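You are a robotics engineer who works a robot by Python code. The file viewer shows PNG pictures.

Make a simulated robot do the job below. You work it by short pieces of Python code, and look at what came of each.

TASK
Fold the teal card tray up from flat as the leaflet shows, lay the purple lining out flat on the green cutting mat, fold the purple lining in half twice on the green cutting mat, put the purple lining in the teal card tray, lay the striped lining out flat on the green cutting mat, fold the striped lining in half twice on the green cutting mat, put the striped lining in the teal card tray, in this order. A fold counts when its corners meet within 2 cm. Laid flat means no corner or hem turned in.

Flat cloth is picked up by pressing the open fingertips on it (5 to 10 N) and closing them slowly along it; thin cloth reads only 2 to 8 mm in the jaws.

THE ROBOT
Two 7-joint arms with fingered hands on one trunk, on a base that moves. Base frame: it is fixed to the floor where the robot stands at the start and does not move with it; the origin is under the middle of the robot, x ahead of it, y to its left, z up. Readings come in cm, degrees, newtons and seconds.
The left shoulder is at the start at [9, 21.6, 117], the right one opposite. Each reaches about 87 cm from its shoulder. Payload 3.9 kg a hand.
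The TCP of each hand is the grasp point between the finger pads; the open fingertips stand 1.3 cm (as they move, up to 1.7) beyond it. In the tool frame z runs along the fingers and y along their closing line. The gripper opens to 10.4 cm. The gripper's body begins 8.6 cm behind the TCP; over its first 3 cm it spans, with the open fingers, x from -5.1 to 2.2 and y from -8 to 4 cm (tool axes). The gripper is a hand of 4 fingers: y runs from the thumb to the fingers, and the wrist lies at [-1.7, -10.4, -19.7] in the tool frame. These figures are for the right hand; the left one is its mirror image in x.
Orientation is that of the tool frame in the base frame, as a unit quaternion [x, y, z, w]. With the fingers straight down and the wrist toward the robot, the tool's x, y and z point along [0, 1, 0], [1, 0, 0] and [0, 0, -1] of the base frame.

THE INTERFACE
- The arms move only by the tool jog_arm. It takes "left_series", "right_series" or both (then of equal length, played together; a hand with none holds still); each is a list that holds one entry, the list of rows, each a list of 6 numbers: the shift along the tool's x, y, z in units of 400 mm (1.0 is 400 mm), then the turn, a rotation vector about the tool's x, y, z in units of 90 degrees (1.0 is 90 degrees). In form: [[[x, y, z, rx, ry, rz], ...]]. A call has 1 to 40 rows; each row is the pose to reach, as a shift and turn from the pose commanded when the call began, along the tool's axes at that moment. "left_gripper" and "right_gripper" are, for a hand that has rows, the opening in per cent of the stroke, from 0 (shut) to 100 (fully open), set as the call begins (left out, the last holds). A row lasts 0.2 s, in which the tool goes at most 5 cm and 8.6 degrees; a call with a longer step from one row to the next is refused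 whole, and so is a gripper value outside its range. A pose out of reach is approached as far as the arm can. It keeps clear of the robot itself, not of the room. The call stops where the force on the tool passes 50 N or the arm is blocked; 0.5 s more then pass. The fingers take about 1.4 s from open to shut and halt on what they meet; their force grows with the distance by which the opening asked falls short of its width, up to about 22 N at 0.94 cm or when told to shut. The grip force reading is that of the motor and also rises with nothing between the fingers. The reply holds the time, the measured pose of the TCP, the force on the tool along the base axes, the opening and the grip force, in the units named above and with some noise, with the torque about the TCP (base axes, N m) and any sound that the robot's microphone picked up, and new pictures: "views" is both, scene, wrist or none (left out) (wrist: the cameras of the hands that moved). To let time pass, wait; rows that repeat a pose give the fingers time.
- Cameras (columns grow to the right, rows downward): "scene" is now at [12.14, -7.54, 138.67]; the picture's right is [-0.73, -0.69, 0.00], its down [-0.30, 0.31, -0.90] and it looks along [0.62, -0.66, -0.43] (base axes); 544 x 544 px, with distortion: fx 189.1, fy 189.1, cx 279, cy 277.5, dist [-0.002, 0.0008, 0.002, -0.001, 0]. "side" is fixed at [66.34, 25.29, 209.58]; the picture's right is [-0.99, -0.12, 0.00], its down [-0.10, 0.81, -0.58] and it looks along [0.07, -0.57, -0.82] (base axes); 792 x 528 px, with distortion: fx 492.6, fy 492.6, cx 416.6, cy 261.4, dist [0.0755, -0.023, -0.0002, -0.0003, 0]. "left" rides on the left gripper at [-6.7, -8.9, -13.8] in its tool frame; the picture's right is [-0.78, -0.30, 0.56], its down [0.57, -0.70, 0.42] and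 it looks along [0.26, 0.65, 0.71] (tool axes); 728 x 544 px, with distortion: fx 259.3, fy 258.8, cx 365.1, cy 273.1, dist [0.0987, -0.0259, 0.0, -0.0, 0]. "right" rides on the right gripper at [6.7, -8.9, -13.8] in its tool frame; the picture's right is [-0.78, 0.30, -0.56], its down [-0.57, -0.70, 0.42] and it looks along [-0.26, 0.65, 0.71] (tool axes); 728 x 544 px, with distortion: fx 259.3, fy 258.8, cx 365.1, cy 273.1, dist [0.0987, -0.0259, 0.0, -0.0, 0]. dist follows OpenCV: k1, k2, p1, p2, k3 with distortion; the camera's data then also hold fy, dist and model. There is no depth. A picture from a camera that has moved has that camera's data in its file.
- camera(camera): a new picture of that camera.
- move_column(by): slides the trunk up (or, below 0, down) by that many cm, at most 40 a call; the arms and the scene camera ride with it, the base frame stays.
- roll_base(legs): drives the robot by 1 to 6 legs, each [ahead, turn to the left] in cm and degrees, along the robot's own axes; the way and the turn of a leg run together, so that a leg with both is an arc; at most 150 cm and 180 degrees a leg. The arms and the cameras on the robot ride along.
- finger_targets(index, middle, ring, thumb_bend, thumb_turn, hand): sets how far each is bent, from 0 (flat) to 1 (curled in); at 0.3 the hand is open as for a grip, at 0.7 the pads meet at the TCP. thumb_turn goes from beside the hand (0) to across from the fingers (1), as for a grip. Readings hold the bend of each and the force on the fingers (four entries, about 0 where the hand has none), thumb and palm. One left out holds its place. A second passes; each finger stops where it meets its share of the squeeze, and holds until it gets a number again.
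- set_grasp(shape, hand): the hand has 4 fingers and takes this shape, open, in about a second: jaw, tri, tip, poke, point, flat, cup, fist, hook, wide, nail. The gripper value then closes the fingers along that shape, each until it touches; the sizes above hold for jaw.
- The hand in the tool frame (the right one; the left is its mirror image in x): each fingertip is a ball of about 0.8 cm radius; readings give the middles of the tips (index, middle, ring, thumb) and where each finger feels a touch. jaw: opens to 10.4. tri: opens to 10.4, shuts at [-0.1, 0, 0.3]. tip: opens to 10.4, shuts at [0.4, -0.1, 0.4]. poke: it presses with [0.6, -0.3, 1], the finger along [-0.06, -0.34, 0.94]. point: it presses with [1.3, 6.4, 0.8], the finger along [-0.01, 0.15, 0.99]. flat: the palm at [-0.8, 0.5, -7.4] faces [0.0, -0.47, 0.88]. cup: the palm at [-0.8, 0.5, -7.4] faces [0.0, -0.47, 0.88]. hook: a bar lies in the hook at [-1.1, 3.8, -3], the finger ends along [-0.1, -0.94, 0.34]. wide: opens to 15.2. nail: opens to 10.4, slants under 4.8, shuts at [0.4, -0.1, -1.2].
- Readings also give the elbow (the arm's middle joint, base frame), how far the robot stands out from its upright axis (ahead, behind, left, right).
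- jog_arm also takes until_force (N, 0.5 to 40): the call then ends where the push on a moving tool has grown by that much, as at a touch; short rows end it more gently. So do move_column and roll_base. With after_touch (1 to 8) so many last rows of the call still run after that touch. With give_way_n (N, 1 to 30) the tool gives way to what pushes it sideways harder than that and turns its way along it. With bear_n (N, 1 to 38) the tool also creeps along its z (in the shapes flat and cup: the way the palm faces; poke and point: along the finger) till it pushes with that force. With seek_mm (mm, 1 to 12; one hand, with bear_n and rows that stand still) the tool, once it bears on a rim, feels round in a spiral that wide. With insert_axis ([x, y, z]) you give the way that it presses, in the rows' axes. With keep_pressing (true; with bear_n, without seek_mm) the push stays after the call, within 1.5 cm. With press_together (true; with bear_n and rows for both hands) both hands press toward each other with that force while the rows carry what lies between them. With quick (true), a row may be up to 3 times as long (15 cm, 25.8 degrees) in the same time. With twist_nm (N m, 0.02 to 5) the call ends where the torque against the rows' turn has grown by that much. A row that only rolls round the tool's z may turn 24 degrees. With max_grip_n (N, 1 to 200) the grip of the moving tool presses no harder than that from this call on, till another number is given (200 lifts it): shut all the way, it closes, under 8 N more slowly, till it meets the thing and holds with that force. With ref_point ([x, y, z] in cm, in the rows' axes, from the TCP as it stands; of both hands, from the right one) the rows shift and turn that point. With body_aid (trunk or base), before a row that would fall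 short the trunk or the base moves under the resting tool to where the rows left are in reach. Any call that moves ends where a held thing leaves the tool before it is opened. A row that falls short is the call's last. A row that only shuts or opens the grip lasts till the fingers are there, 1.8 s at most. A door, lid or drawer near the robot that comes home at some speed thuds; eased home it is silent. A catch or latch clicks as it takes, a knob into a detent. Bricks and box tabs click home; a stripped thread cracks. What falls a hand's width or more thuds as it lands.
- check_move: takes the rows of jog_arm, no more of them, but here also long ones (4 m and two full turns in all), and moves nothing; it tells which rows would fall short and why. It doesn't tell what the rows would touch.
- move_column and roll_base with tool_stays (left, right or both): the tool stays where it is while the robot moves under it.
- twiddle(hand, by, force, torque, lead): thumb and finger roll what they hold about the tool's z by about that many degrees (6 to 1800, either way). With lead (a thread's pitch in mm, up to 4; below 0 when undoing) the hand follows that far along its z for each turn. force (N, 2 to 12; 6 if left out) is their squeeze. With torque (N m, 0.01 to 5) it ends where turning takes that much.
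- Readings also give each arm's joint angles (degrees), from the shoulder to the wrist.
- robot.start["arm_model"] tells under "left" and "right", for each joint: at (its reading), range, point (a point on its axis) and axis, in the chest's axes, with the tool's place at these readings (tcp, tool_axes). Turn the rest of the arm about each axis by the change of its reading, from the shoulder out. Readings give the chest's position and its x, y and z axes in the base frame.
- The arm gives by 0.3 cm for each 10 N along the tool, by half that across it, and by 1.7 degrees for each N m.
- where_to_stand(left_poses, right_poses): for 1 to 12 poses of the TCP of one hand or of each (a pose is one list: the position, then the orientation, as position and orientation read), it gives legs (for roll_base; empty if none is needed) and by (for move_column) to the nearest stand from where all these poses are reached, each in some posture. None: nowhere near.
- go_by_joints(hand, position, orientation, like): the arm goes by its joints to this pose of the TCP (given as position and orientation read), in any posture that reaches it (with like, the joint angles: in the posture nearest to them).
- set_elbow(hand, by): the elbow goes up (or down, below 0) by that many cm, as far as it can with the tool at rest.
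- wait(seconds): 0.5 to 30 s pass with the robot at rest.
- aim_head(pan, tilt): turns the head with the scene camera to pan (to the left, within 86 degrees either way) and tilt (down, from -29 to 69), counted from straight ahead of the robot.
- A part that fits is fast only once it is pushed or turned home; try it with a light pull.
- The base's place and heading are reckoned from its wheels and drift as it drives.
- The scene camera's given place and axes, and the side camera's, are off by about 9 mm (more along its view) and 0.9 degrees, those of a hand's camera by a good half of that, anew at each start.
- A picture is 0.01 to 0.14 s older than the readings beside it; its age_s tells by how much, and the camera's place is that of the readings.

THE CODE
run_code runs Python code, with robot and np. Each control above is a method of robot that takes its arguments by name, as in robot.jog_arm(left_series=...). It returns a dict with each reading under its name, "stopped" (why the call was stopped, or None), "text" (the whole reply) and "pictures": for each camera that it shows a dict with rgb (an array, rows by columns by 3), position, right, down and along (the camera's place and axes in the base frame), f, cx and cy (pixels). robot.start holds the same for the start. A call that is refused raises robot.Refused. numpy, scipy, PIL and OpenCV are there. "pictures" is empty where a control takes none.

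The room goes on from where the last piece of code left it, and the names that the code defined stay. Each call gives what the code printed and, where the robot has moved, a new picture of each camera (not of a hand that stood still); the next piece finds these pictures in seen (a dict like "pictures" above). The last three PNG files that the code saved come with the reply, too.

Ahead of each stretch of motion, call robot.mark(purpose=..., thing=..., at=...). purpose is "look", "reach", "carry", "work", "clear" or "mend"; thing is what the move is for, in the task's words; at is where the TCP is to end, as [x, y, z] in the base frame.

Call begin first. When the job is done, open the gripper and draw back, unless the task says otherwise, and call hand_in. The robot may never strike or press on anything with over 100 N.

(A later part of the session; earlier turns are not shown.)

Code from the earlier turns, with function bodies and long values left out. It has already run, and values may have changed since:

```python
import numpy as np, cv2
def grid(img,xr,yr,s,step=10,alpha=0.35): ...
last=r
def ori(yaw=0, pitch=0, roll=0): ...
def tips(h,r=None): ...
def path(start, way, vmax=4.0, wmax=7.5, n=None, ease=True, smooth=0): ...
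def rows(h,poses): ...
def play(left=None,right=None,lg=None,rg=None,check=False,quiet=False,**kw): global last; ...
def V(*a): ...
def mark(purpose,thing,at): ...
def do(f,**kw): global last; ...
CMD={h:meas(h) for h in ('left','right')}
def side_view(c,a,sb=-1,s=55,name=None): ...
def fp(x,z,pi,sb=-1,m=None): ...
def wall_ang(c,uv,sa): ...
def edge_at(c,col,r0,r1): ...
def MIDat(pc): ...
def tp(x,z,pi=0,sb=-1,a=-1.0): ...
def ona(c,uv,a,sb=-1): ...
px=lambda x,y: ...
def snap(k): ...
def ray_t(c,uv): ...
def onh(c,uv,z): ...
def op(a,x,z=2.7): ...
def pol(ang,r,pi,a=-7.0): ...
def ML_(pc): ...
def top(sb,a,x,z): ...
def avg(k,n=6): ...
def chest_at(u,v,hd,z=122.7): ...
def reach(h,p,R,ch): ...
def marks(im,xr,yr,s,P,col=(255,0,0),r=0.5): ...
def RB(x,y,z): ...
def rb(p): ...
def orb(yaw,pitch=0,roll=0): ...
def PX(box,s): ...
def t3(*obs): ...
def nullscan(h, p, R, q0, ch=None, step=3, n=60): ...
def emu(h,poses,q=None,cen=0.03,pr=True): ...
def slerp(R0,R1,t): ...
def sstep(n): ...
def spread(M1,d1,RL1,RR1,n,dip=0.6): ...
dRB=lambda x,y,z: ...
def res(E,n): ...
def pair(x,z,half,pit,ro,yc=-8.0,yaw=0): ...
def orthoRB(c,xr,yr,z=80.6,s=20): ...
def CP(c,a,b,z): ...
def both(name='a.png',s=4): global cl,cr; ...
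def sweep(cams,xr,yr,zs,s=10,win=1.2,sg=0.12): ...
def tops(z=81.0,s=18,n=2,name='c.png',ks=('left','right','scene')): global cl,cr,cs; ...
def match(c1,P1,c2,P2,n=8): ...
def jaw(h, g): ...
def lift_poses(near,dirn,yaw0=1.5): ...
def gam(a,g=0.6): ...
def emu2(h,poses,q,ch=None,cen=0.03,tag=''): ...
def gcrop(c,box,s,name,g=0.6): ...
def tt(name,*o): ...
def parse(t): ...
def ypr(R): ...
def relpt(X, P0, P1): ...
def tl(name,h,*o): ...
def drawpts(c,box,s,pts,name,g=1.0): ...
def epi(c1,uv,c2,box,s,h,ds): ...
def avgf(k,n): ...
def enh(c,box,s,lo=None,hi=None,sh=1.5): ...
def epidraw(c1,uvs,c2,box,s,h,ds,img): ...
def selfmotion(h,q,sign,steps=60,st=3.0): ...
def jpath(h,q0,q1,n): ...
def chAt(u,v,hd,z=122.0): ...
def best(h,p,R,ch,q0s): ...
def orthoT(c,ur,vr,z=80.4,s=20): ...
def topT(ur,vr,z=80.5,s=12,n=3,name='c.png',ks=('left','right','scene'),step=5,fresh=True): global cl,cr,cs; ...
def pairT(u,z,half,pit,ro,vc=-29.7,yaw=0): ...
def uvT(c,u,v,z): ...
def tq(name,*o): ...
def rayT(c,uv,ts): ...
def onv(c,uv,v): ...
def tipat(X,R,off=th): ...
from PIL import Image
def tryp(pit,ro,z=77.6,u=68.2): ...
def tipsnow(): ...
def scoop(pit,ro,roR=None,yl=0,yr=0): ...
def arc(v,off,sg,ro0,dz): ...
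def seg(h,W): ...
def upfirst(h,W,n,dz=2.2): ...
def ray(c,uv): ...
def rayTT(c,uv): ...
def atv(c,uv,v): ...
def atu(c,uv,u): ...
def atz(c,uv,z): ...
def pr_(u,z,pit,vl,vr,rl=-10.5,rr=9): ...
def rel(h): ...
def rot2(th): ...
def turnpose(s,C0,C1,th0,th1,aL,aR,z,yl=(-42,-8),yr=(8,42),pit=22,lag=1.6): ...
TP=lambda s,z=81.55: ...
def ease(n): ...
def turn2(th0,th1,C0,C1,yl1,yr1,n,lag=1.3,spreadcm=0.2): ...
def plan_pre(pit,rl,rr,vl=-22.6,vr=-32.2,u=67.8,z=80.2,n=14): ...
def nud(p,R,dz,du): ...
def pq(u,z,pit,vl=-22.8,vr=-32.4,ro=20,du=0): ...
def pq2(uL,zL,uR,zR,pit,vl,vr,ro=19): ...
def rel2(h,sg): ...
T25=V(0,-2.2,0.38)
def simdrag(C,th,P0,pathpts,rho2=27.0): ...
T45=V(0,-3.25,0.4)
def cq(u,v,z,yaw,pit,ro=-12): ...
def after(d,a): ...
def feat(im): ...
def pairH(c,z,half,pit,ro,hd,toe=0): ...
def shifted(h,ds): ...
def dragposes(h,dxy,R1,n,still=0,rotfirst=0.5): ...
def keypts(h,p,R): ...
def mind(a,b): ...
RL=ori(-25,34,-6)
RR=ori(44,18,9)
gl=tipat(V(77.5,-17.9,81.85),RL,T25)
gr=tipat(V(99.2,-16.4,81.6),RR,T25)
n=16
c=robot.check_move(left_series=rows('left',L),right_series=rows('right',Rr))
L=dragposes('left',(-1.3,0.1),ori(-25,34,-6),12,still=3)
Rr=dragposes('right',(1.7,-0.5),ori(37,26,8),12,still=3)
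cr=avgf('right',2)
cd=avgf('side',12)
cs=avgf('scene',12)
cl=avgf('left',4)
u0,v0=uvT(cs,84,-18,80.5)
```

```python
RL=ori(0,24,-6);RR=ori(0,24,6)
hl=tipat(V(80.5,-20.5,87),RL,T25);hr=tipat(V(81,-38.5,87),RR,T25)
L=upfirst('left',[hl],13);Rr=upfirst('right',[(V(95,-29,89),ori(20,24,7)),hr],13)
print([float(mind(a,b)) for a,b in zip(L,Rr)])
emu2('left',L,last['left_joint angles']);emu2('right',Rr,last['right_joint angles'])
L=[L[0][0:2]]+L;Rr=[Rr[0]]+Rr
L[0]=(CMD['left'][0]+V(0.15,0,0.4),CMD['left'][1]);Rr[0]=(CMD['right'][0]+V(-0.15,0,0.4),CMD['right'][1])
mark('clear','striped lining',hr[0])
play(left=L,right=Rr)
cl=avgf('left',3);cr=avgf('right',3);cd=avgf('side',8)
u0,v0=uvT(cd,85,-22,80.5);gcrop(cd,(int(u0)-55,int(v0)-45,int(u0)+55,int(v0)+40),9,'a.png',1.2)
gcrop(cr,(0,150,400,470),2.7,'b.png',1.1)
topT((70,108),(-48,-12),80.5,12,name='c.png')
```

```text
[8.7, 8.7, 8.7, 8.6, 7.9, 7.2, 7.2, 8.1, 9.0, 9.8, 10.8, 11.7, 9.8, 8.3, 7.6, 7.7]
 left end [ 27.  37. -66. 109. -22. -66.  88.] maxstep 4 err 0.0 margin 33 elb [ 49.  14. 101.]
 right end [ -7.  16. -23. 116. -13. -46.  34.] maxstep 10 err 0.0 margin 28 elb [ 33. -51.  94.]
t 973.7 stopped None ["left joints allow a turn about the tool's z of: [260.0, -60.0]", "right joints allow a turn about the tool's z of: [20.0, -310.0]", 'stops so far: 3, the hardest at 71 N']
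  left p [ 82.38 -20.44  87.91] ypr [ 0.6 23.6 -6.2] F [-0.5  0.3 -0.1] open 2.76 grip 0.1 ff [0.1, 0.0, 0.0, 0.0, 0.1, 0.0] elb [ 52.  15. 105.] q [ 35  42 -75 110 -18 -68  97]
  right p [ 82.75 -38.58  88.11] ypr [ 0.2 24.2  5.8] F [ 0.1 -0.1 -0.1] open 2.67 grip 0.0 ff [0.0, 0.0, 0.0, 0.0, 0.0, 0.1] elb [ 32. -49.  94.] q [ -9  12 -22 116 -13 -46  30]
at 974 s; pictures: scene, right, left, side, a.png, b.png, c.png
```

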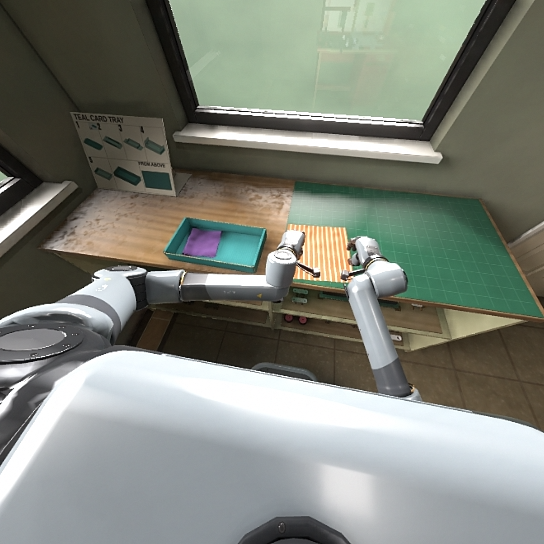

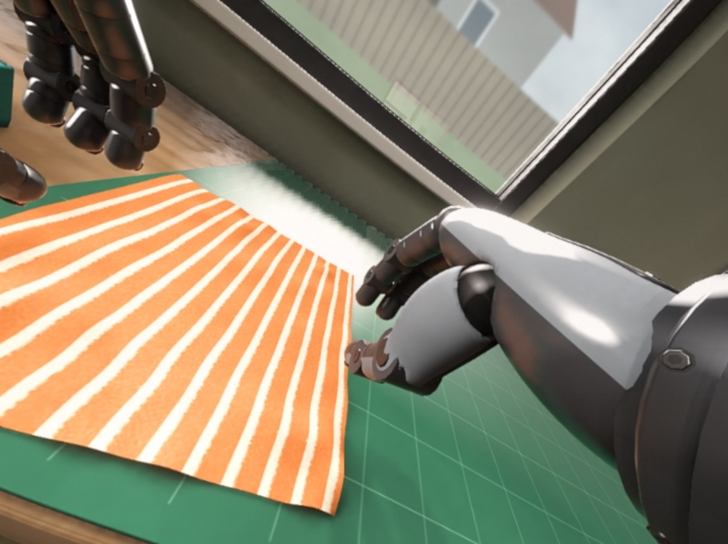

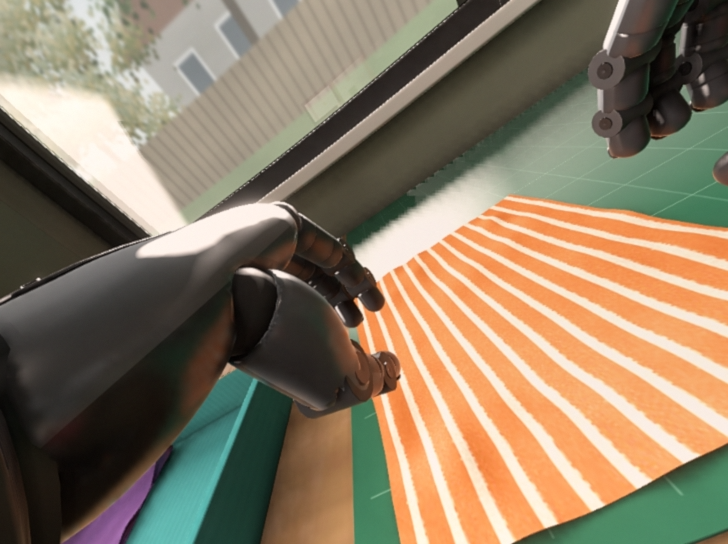

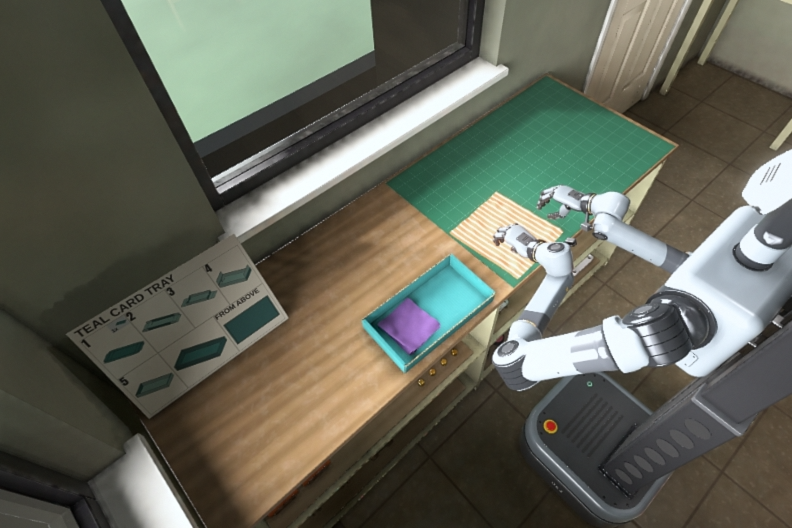

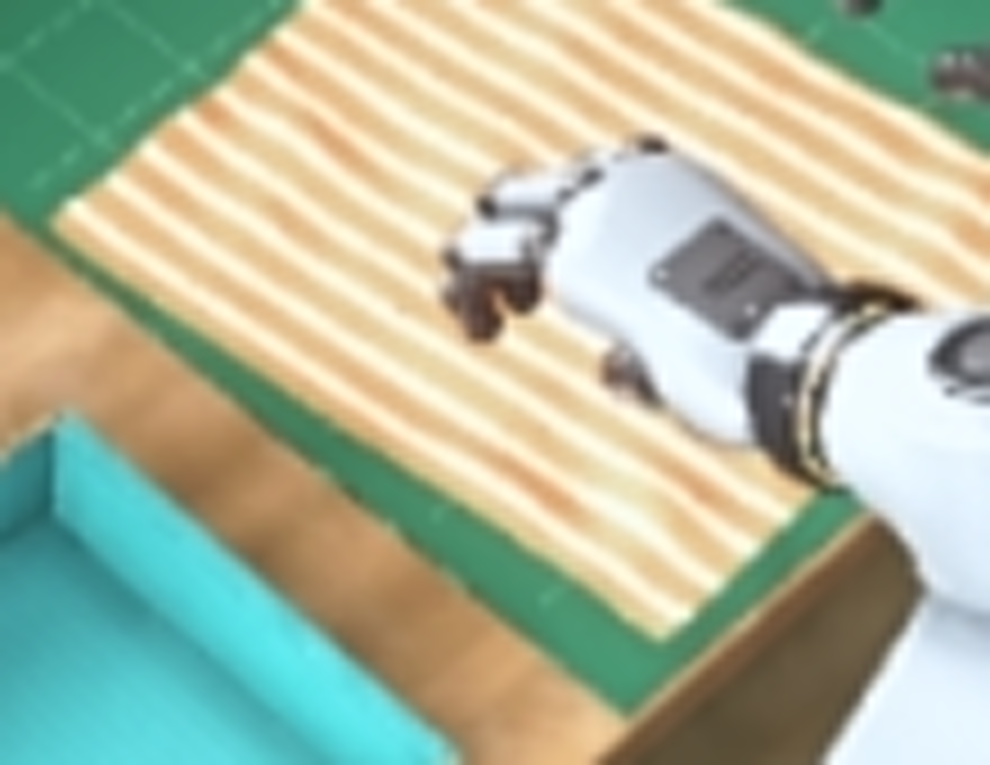

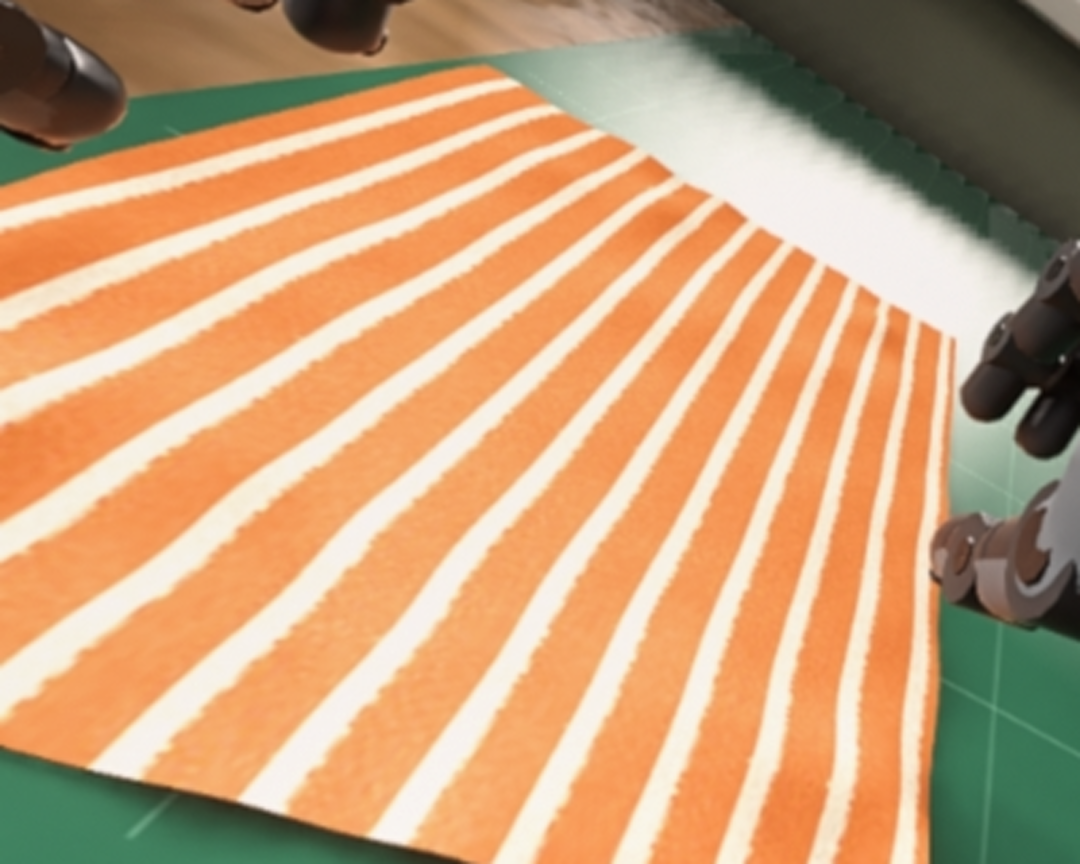

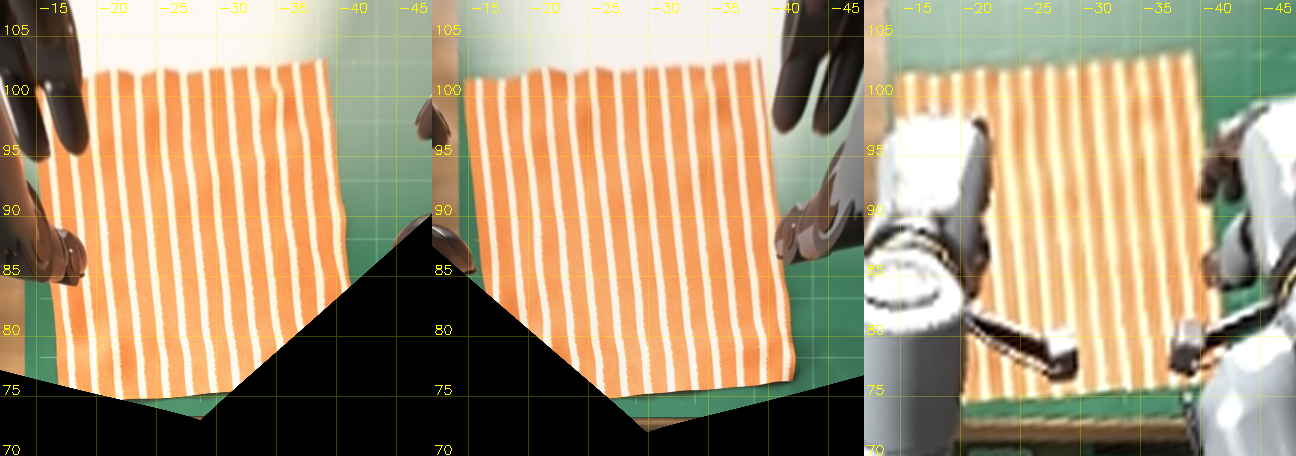

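```python
do('wait',seconds=1.0)
gl=tipat(V(79.7,-19.5,81.85),RL,T25);gr=tipat(V(81.2,-38.6,81.7),RR,T25)
mark('reach','striped lining',gl[0])
play(left=path(CMD['left'],[gl],n=6),right=path(CMD['right'],[gr],n=6),quiet=True)
L=dragposes('left',(-4.0,-1.1),RL,16,still=4);Rr=dragposes('right',(-5.5,-1.2),RR,16,still=4)
mark('work','striped lining',L[-1][0])
play(left=L,right=Rr,bear_n=4.5)
print(tips('left')[3],tips('right')[3])
cl=avgf('left',3);cr=avgf('right',3)
gcrop(cl,(300,140,728,544),2.3,'a.png',0.9)
gcrop(cr,(0,120,428,544),2.3,'b.png',0.9)
topT((66,104),(-48,-12),80.5,12,name='c.png')
```

```text
t 981.5 stopped None ["left joints allow a turn about the tool's z of: [280.0, -70.0]", "right joints allow a turn about the tool's z of: [20.0, -340.0]", 'stops so far: 3, the hardest at 71 N']
  left p [ 78.05 -20.78  82.51] ypr [ 0.5 23.8 -6.3] F [1.8 0.1 9.4] open 2.84 grip 0.1 ff [0.0, 0.0, 0.0, 0.1, 0.4, 0.0] elb [ 50.  15. 102.] q [ 29  40 -79 107 -29 -67 103]
  right p [ 77.97 -39.73  82.47] ypr [ 0.3 24.6  5.9] F [ 1.6 -0.4 10.9] open 2.71 grip 0.0 ff [0.0, 0.0, 0.1, 0.1, 0.5, 0.0] elb [ 27. -50.  95.] q [-19  14 -23 115 -19 -34  35]
[ 76.04 -20.82  81.31] [ 76.1  -39.67  81.26]
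at 982 s; pictures: scene, right, left, side, a.png, b.png, c.png
```

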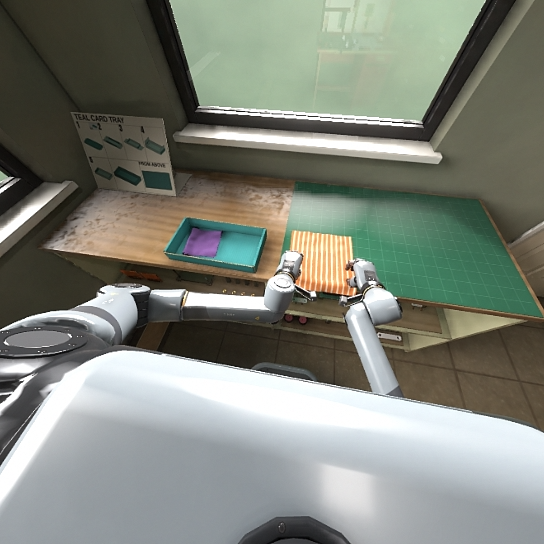

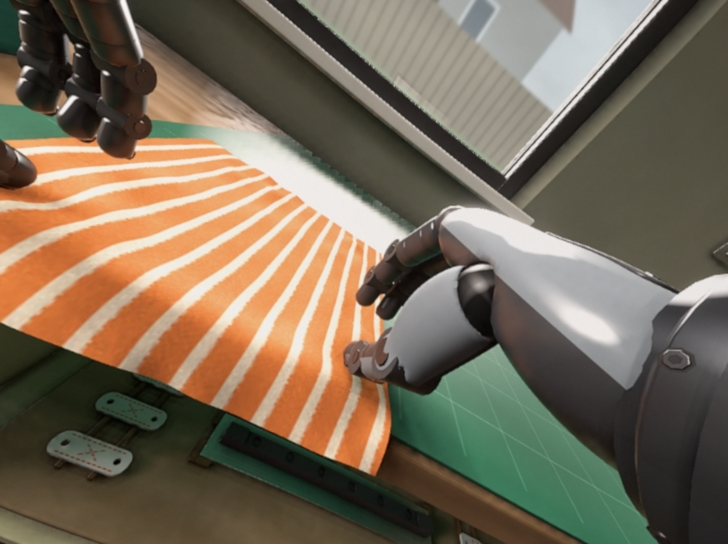

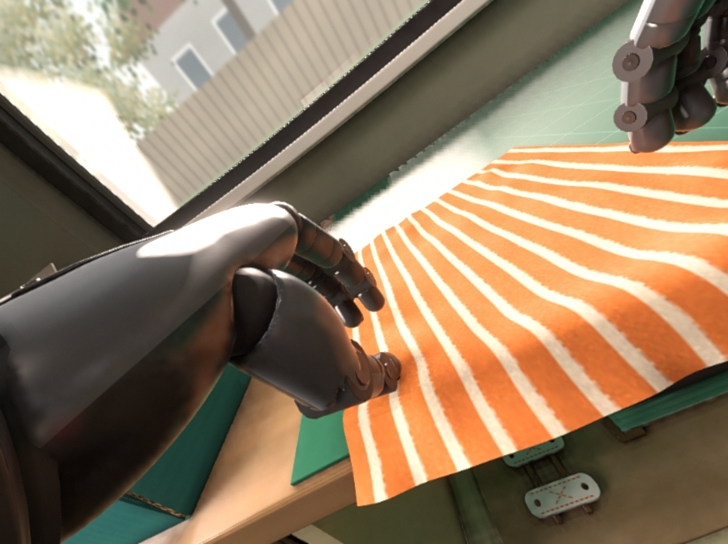

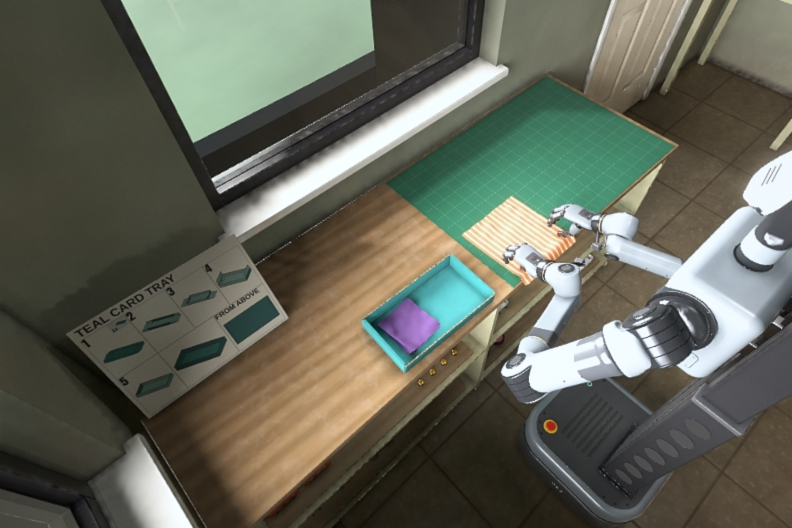

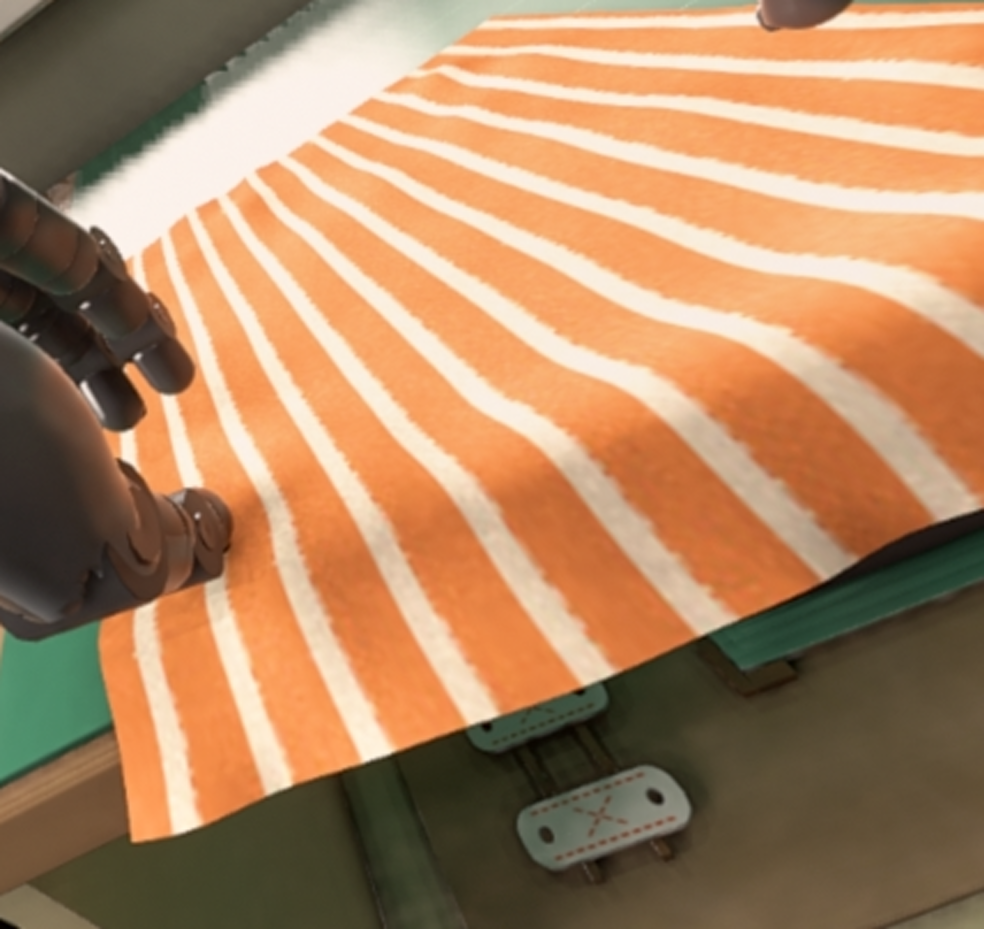

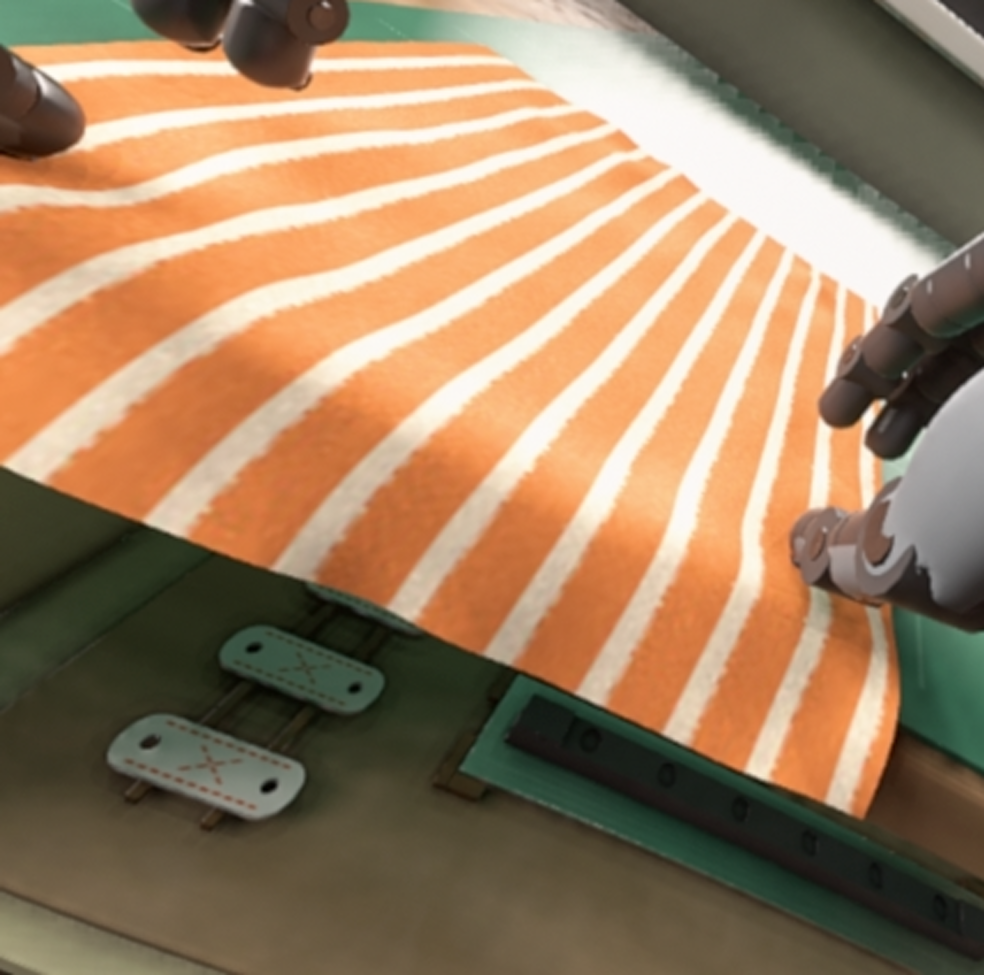

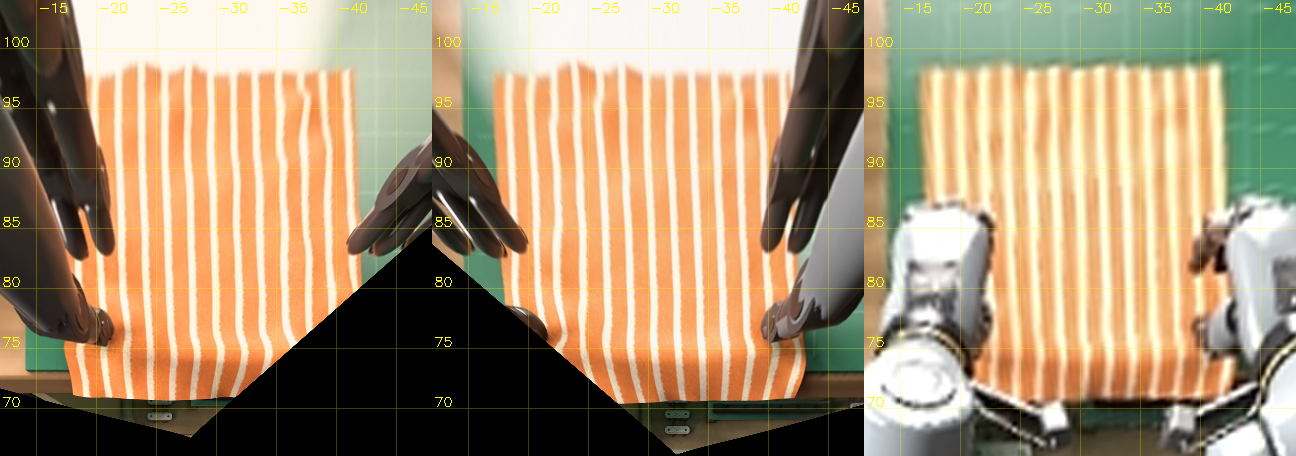

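```python
RL=ori(0,68,-10);RR=ori(0,68,10)
gl=tipat(V(68.0,-19.4,77.2),RL,T45);gr=tipat(V(68.0,-41.0,77.2),RR,T45)
L=upfirst('left',[(V(73,-19.8,87),ori(0,44,-8)),(V(69.5,-19.4,84.3),ori(0,59,-10)),gl],14)
Rr=upfirst('right',[(V(73,-40.6,87),ori(0,44,8)),(V(69.5,-41,84.3),ori(0,59,10)),gr],14)
L=[(CMD['left'][0]+V(0.1,0,0.4),CMD['left'][1])]+L;Rr=[(CMD['right'][0]+V(0.1,0,0.4),CMD['right'][1])]+Rr
print(np.array([(p+R@T45)[[0,2]] for p,R in L]).round(1).tolist())
emu2('left',L,last['left_joint angles']);emu2('right',Rr,last['right_joint angles'])
c=robot.check_move(left_series=rows('left',L),right_series=rows('right',Rr));print(c['text'][:200])
```

```text
[[75.4, 81.0], [75.3, 81.7], [75.3, 82.8], [75.0, 83.6], [74.6, 83.7], [74.1, 83.8], [73.4, 83.9], [72.7, 84.0], [72.0, 84.2], [71.3, 84.2], [70.6, 83.9], [69.9, 83.3], [69.2, 82.5], [68.6, 81.7], [68.2, 80.5], [68.1, 79.1], [68.0, 77.9], [68.0, 77.2]]
 left end [  10.   32.  -79.   80. -100.  -80.  139.] maxstep 7 err 0.0 margin 32 elb [40. 13. 97.]
 right end [-36.  -4. -11.  92. -18.  48.  13.] maxstep 8 err 0.0 margin 17 elb [ 19. -41.  98.]
every row is in reach
left fingertips at the last pose, as now bent (base frame): [[40.3, -60.3, 81.9], [41.8, -58.9, 81.8], [43.1, -57.4, 81.8], [39.7, -58.6, 77.8]]
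right fingertips at the last pose
at 982 s; pictures: scene, side
```

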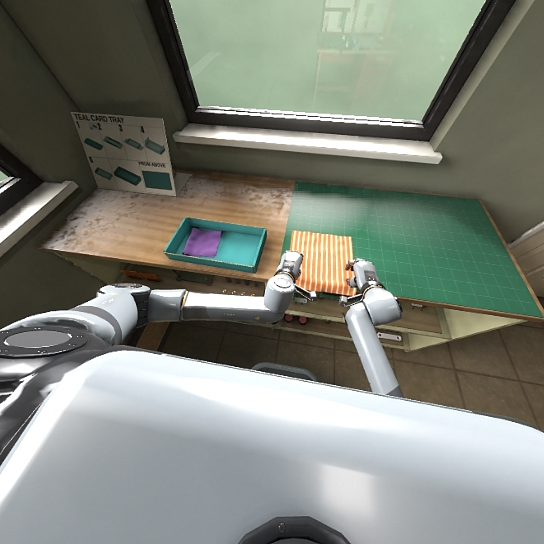

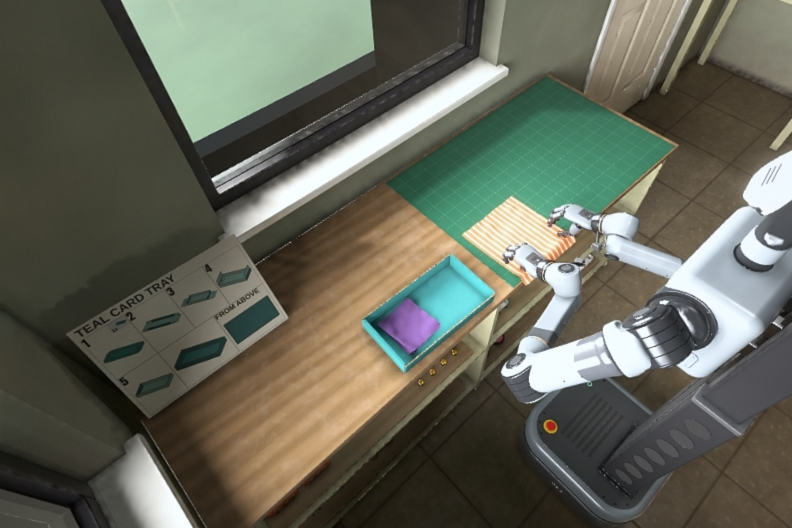

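```python
mark('reach','striped lining',gl[0])
play(left=L[:3],right=Rr[:3],quiet=True)
play(left=L[3:],right=Rr[3:],lg=45,rg=45)
print(tips('left'),tips('right'))
cl=avgf('left',3);cr=avgf('right',3);cs=avgf('scene',6);cd=avgf('side',6)
gcrop(cl,(300,140,728,460),2.5,'a.png',0.8)
gcrop(cr,(0,140,428,460),2.5,'b.png',0.8)
Image.fromarray(np.hstack([grid(orthoT(c_,(66,104),(-48,-12),80.5,14),(66,104),(-48,-12),14,5,0.25) for c_ in (cs,cd)])).save('c.png')
```

```text
t 986.3 stopped None ["left joints allow a turn about the tool's z of: [260.0, -60.0]", "right joints allow a turn about the tool's z of: [10.0, -130.0]", 'stops so far: 3, the hardest at 71 N']
  left p [ 68.77 -19.33  79.99] ypr [-0.6 68.  -9. ] F [ 0.1 -1.  -0.8] open 4.59 grip 0.0 ff [0.0, 0.0, 0.0, 0.0, 0.0, 0.1] elb [45. 13. 98.] q [ 19  33 -93  80 -88 -89 138]
  right p [ 68.71 -41.11  80.09] ypr [ 0.9 67.3  9.4] F [ 0.4 -1.1  0.3] open 4.48 grip 0.0 ff [0.1, 0.0, 0.1, 0.1, 0.0, 0.0] elb [ 19. -43.  98.] q [-37   0 -15  93 -10  46   8]
[[ 70.09 -20.41  82.8 ]
 [ 70.52 -18.35  82.59]
 [ 70.43 -16.17  82.65]
 [ 67.84 -19.42  76.91]] [[ 70.06 -40.05  82.83]
 [ 70.47 -42.03  82.73]
 [ 70.53 -44.3   82.68]
 [ 67.74 -41.08  77.  ]]
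at 986 s; pictures: scene, right, left, side, a.png, b.png, c.png
```

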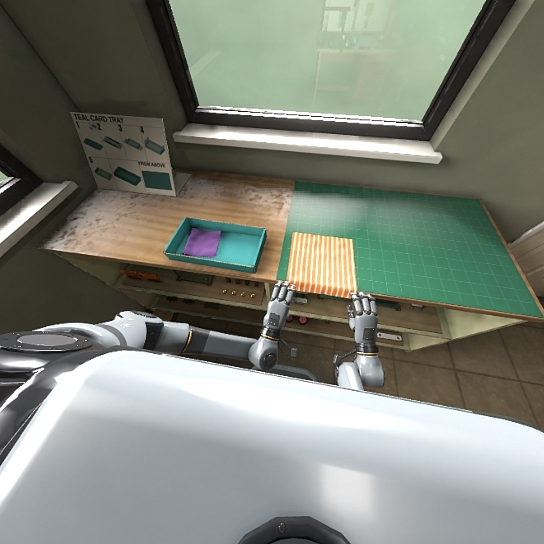

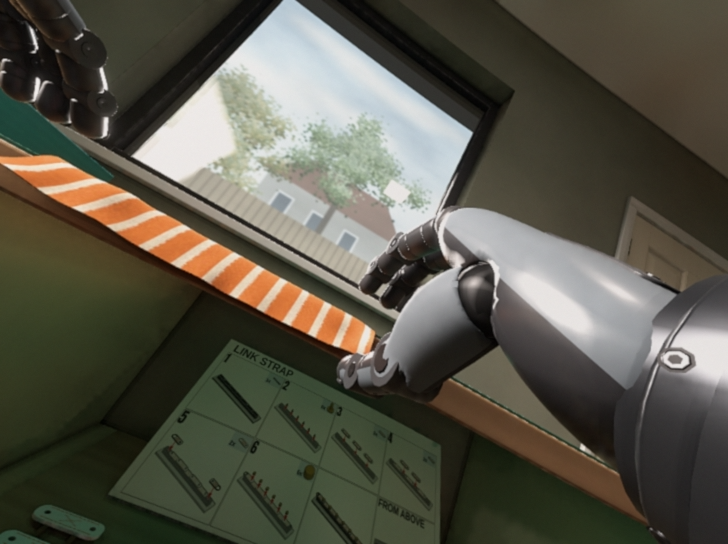

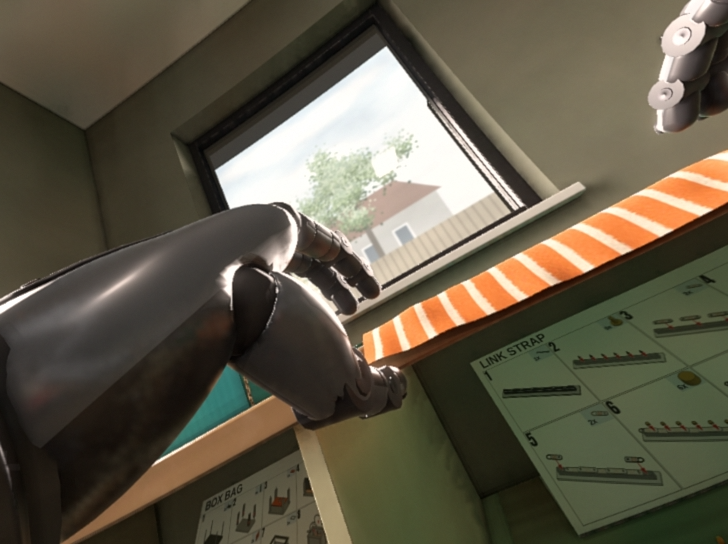

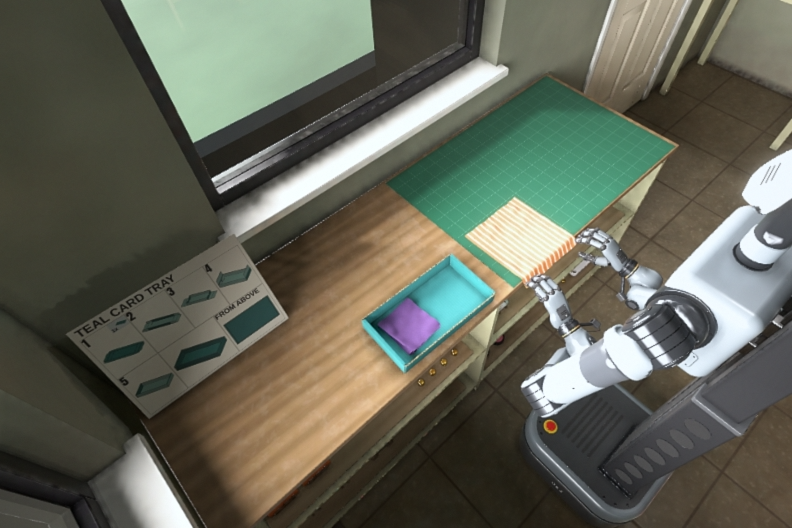

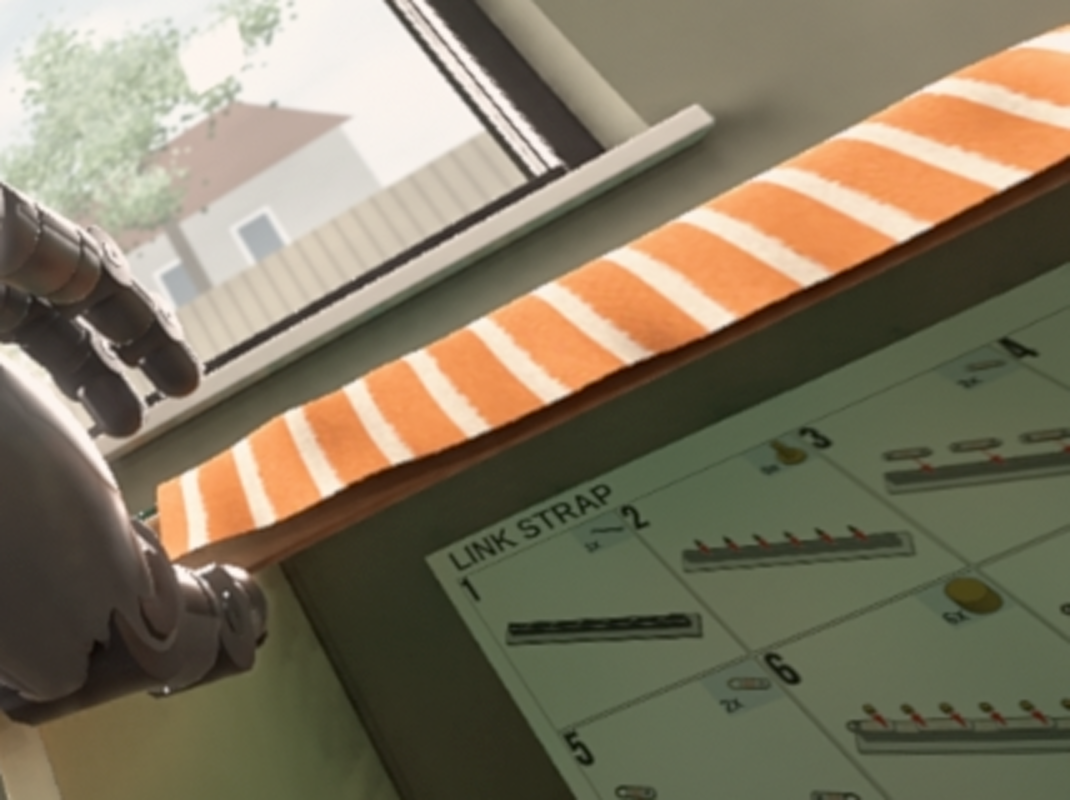

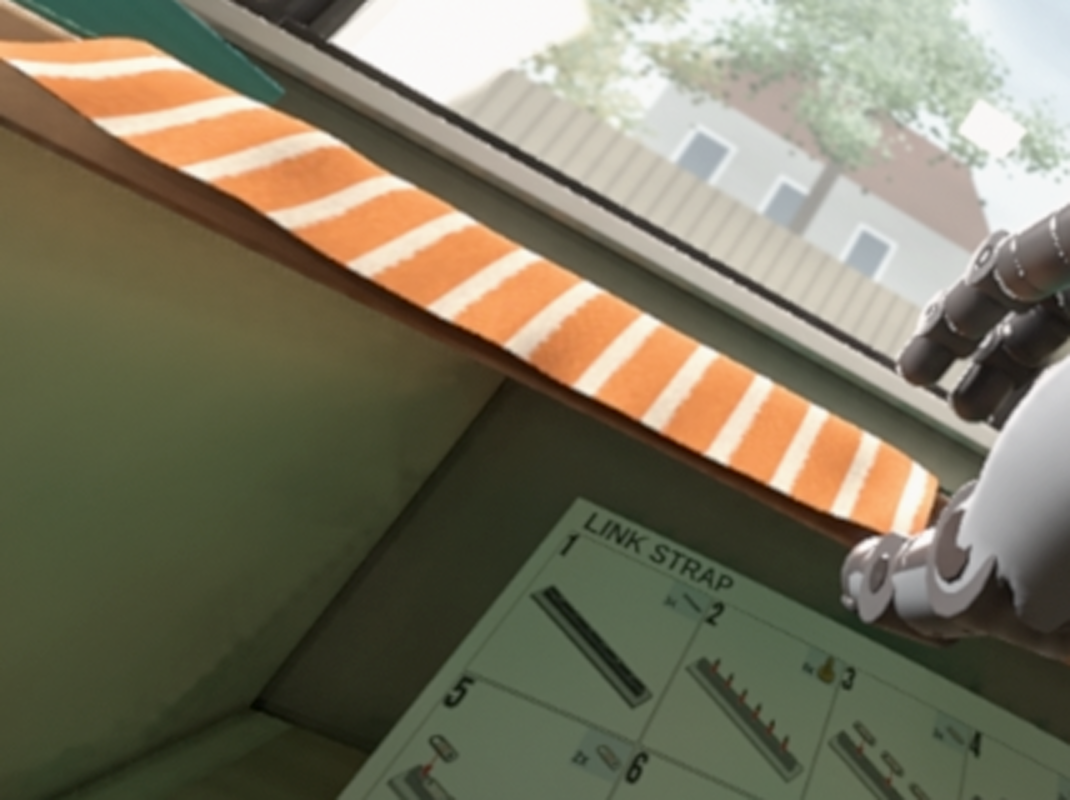

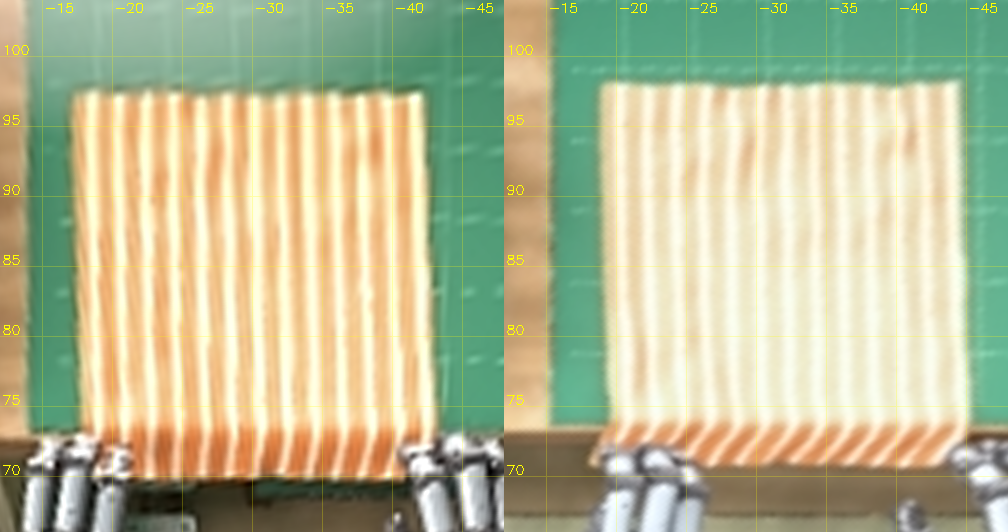

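```python
fl=PX((300,140,728,460),2.5);fr=PX((0,140,428,460),2.5)
a=[(197,547),(265,526),(332,491),(400,461),(478,433),(555,398),(641,358),(722,324),(817,278),(912,235),(1014,182)]
b=[(20,66),(110,128),(192,173),(280,222),(360,270),(440,315),(514,353),(584,391),(652,425),(716,459),(780,490),(842,517),(903,533)]
for i in range(11): q=tq('s%d'%(i+1),(cl,fl(*a[i])),(cr,fr(*b[i])))
for u in (70.4,70.8): print([atu(cr,fr(*b[i]),u).round(2) for i in (11,12)])
# table underside edge
def line3(p1,p2,c):
    o,d1=rayTT(c,p1);o,d2=rayTT(c,p2);n=np.cross(d1,d2);return o,n/np.linalg.norm(n)
for c_,p in ((cl,fl(282,565)),(cl,fl(1068,180)),(cr,fr(0,122)),(cr,fr(860,545))): print(atz(c_,p,77.4).round(2),atu(c_,p,72.9).round(2), rayTT(c_,p)[0].round(1))
print('mat edge L',atz(cl,fl(150,512),80.3).round(2),atu(cl,fl(150,512),73.2).round(2))
```

```text
s1 [ 71.19 -18.52  78.58] [0.09 0.09]
s2 [ 71.55 -20.41  78.28] [0.11 0.11]
s3 [ 71.3  -22.48  78.24] [0.07 0.07]
s4 [ 71.53 -24.4   78.15] [0.07 0.07]
s5 [ 71.55 -26.43  77.95] [0.09 0.09]
s6 [ 71.71 -28.46  77.87] [0.06 0.06]
s7 [ 71.55 -30.51  77.84] [0.06 0.06]
s8 [ 71.81 -32.46  77.76] [0.08 0.08]
s9 [ 71.68 -34.5   77.77] [0.07 0.07]
s10 [ 71.75 -36.51  77.73] [0.08 0.08]
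s11 [ 71.65 -38.55  77.79] [0.08 0.08]
[array([ 70.4 , -40.35,  77.97]), array([ 70.4 , -42.12,  78.37])]
[array([ 70.8 , -40.42,  77.98]), array([ 70.8 , -42.23,  78.39])]
[ 65.35 -21.24  77.4 ] [ 72.9  -20.13  77.05] [ 52.8 -23.1  78. ]
[ 68.13 -36.25  77.4 ] [ 72.9  -40.35  77.22] [ 52.8 -23.1  78. ]
[ 67.43 -22.59  77.4 ] [ 72.9  -17.57  77.37] [ 51.6 -37.1  77.5]
[ 32.5  -32.96  77.4 ] [ 72.9  -41.7   77.56] [ 51.6 -37.1  77.5]
mat edge L [ 74.95 -16.61  80.3 ] [ 73.2  -17.13  80.12]
at 986 s; pictures: none, as the robot has not moved
```

```python
cs=avgf('scene',12);cd=avgf('side',12)
u0,v0=uvT(cs,72,-38,79);bs=(int(u0)-20,int(v0)-14,int(u0)+22,int(v0)+14);gcrop(cs,bs,25,'a.png',0.9)
u0,v0=uvT(cd,72,-38,79);bd=(int(u0)-24,int(v0)-20,int(u0)+22,int(v0)+20);gcrop(cd,bd,22,'b.png',1.0)
print(bs,bd)
for q in ([71.68,-34.5,77.77],[71.75,-36.51,77.73],[71.65,-38.55,77.79],[71.65,-40.55,78.0],[71.5,-42.4,78.4]):
    a=np.array(uvT(cs,*q));b=np.array(uvT(cd,*q));print(((a-bs[:2]+.5)*25).round(),((b-bd[:2]+.5)*22).round())
gcrop(cr,(280,280,420,400),7,'c.png',0.7)
```

```text
(320, 279, 362, 307) (538, 232, 584, 272)
[267. 385.] [391. 662.]
[404. 402.] [471. 586.]
[547. 427.] [563. 511.]
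[690. 441.] [649. 429.]
[830. 458.] [741. 352.]
at 986 s; pictures: a.png, b.png, c.png
```

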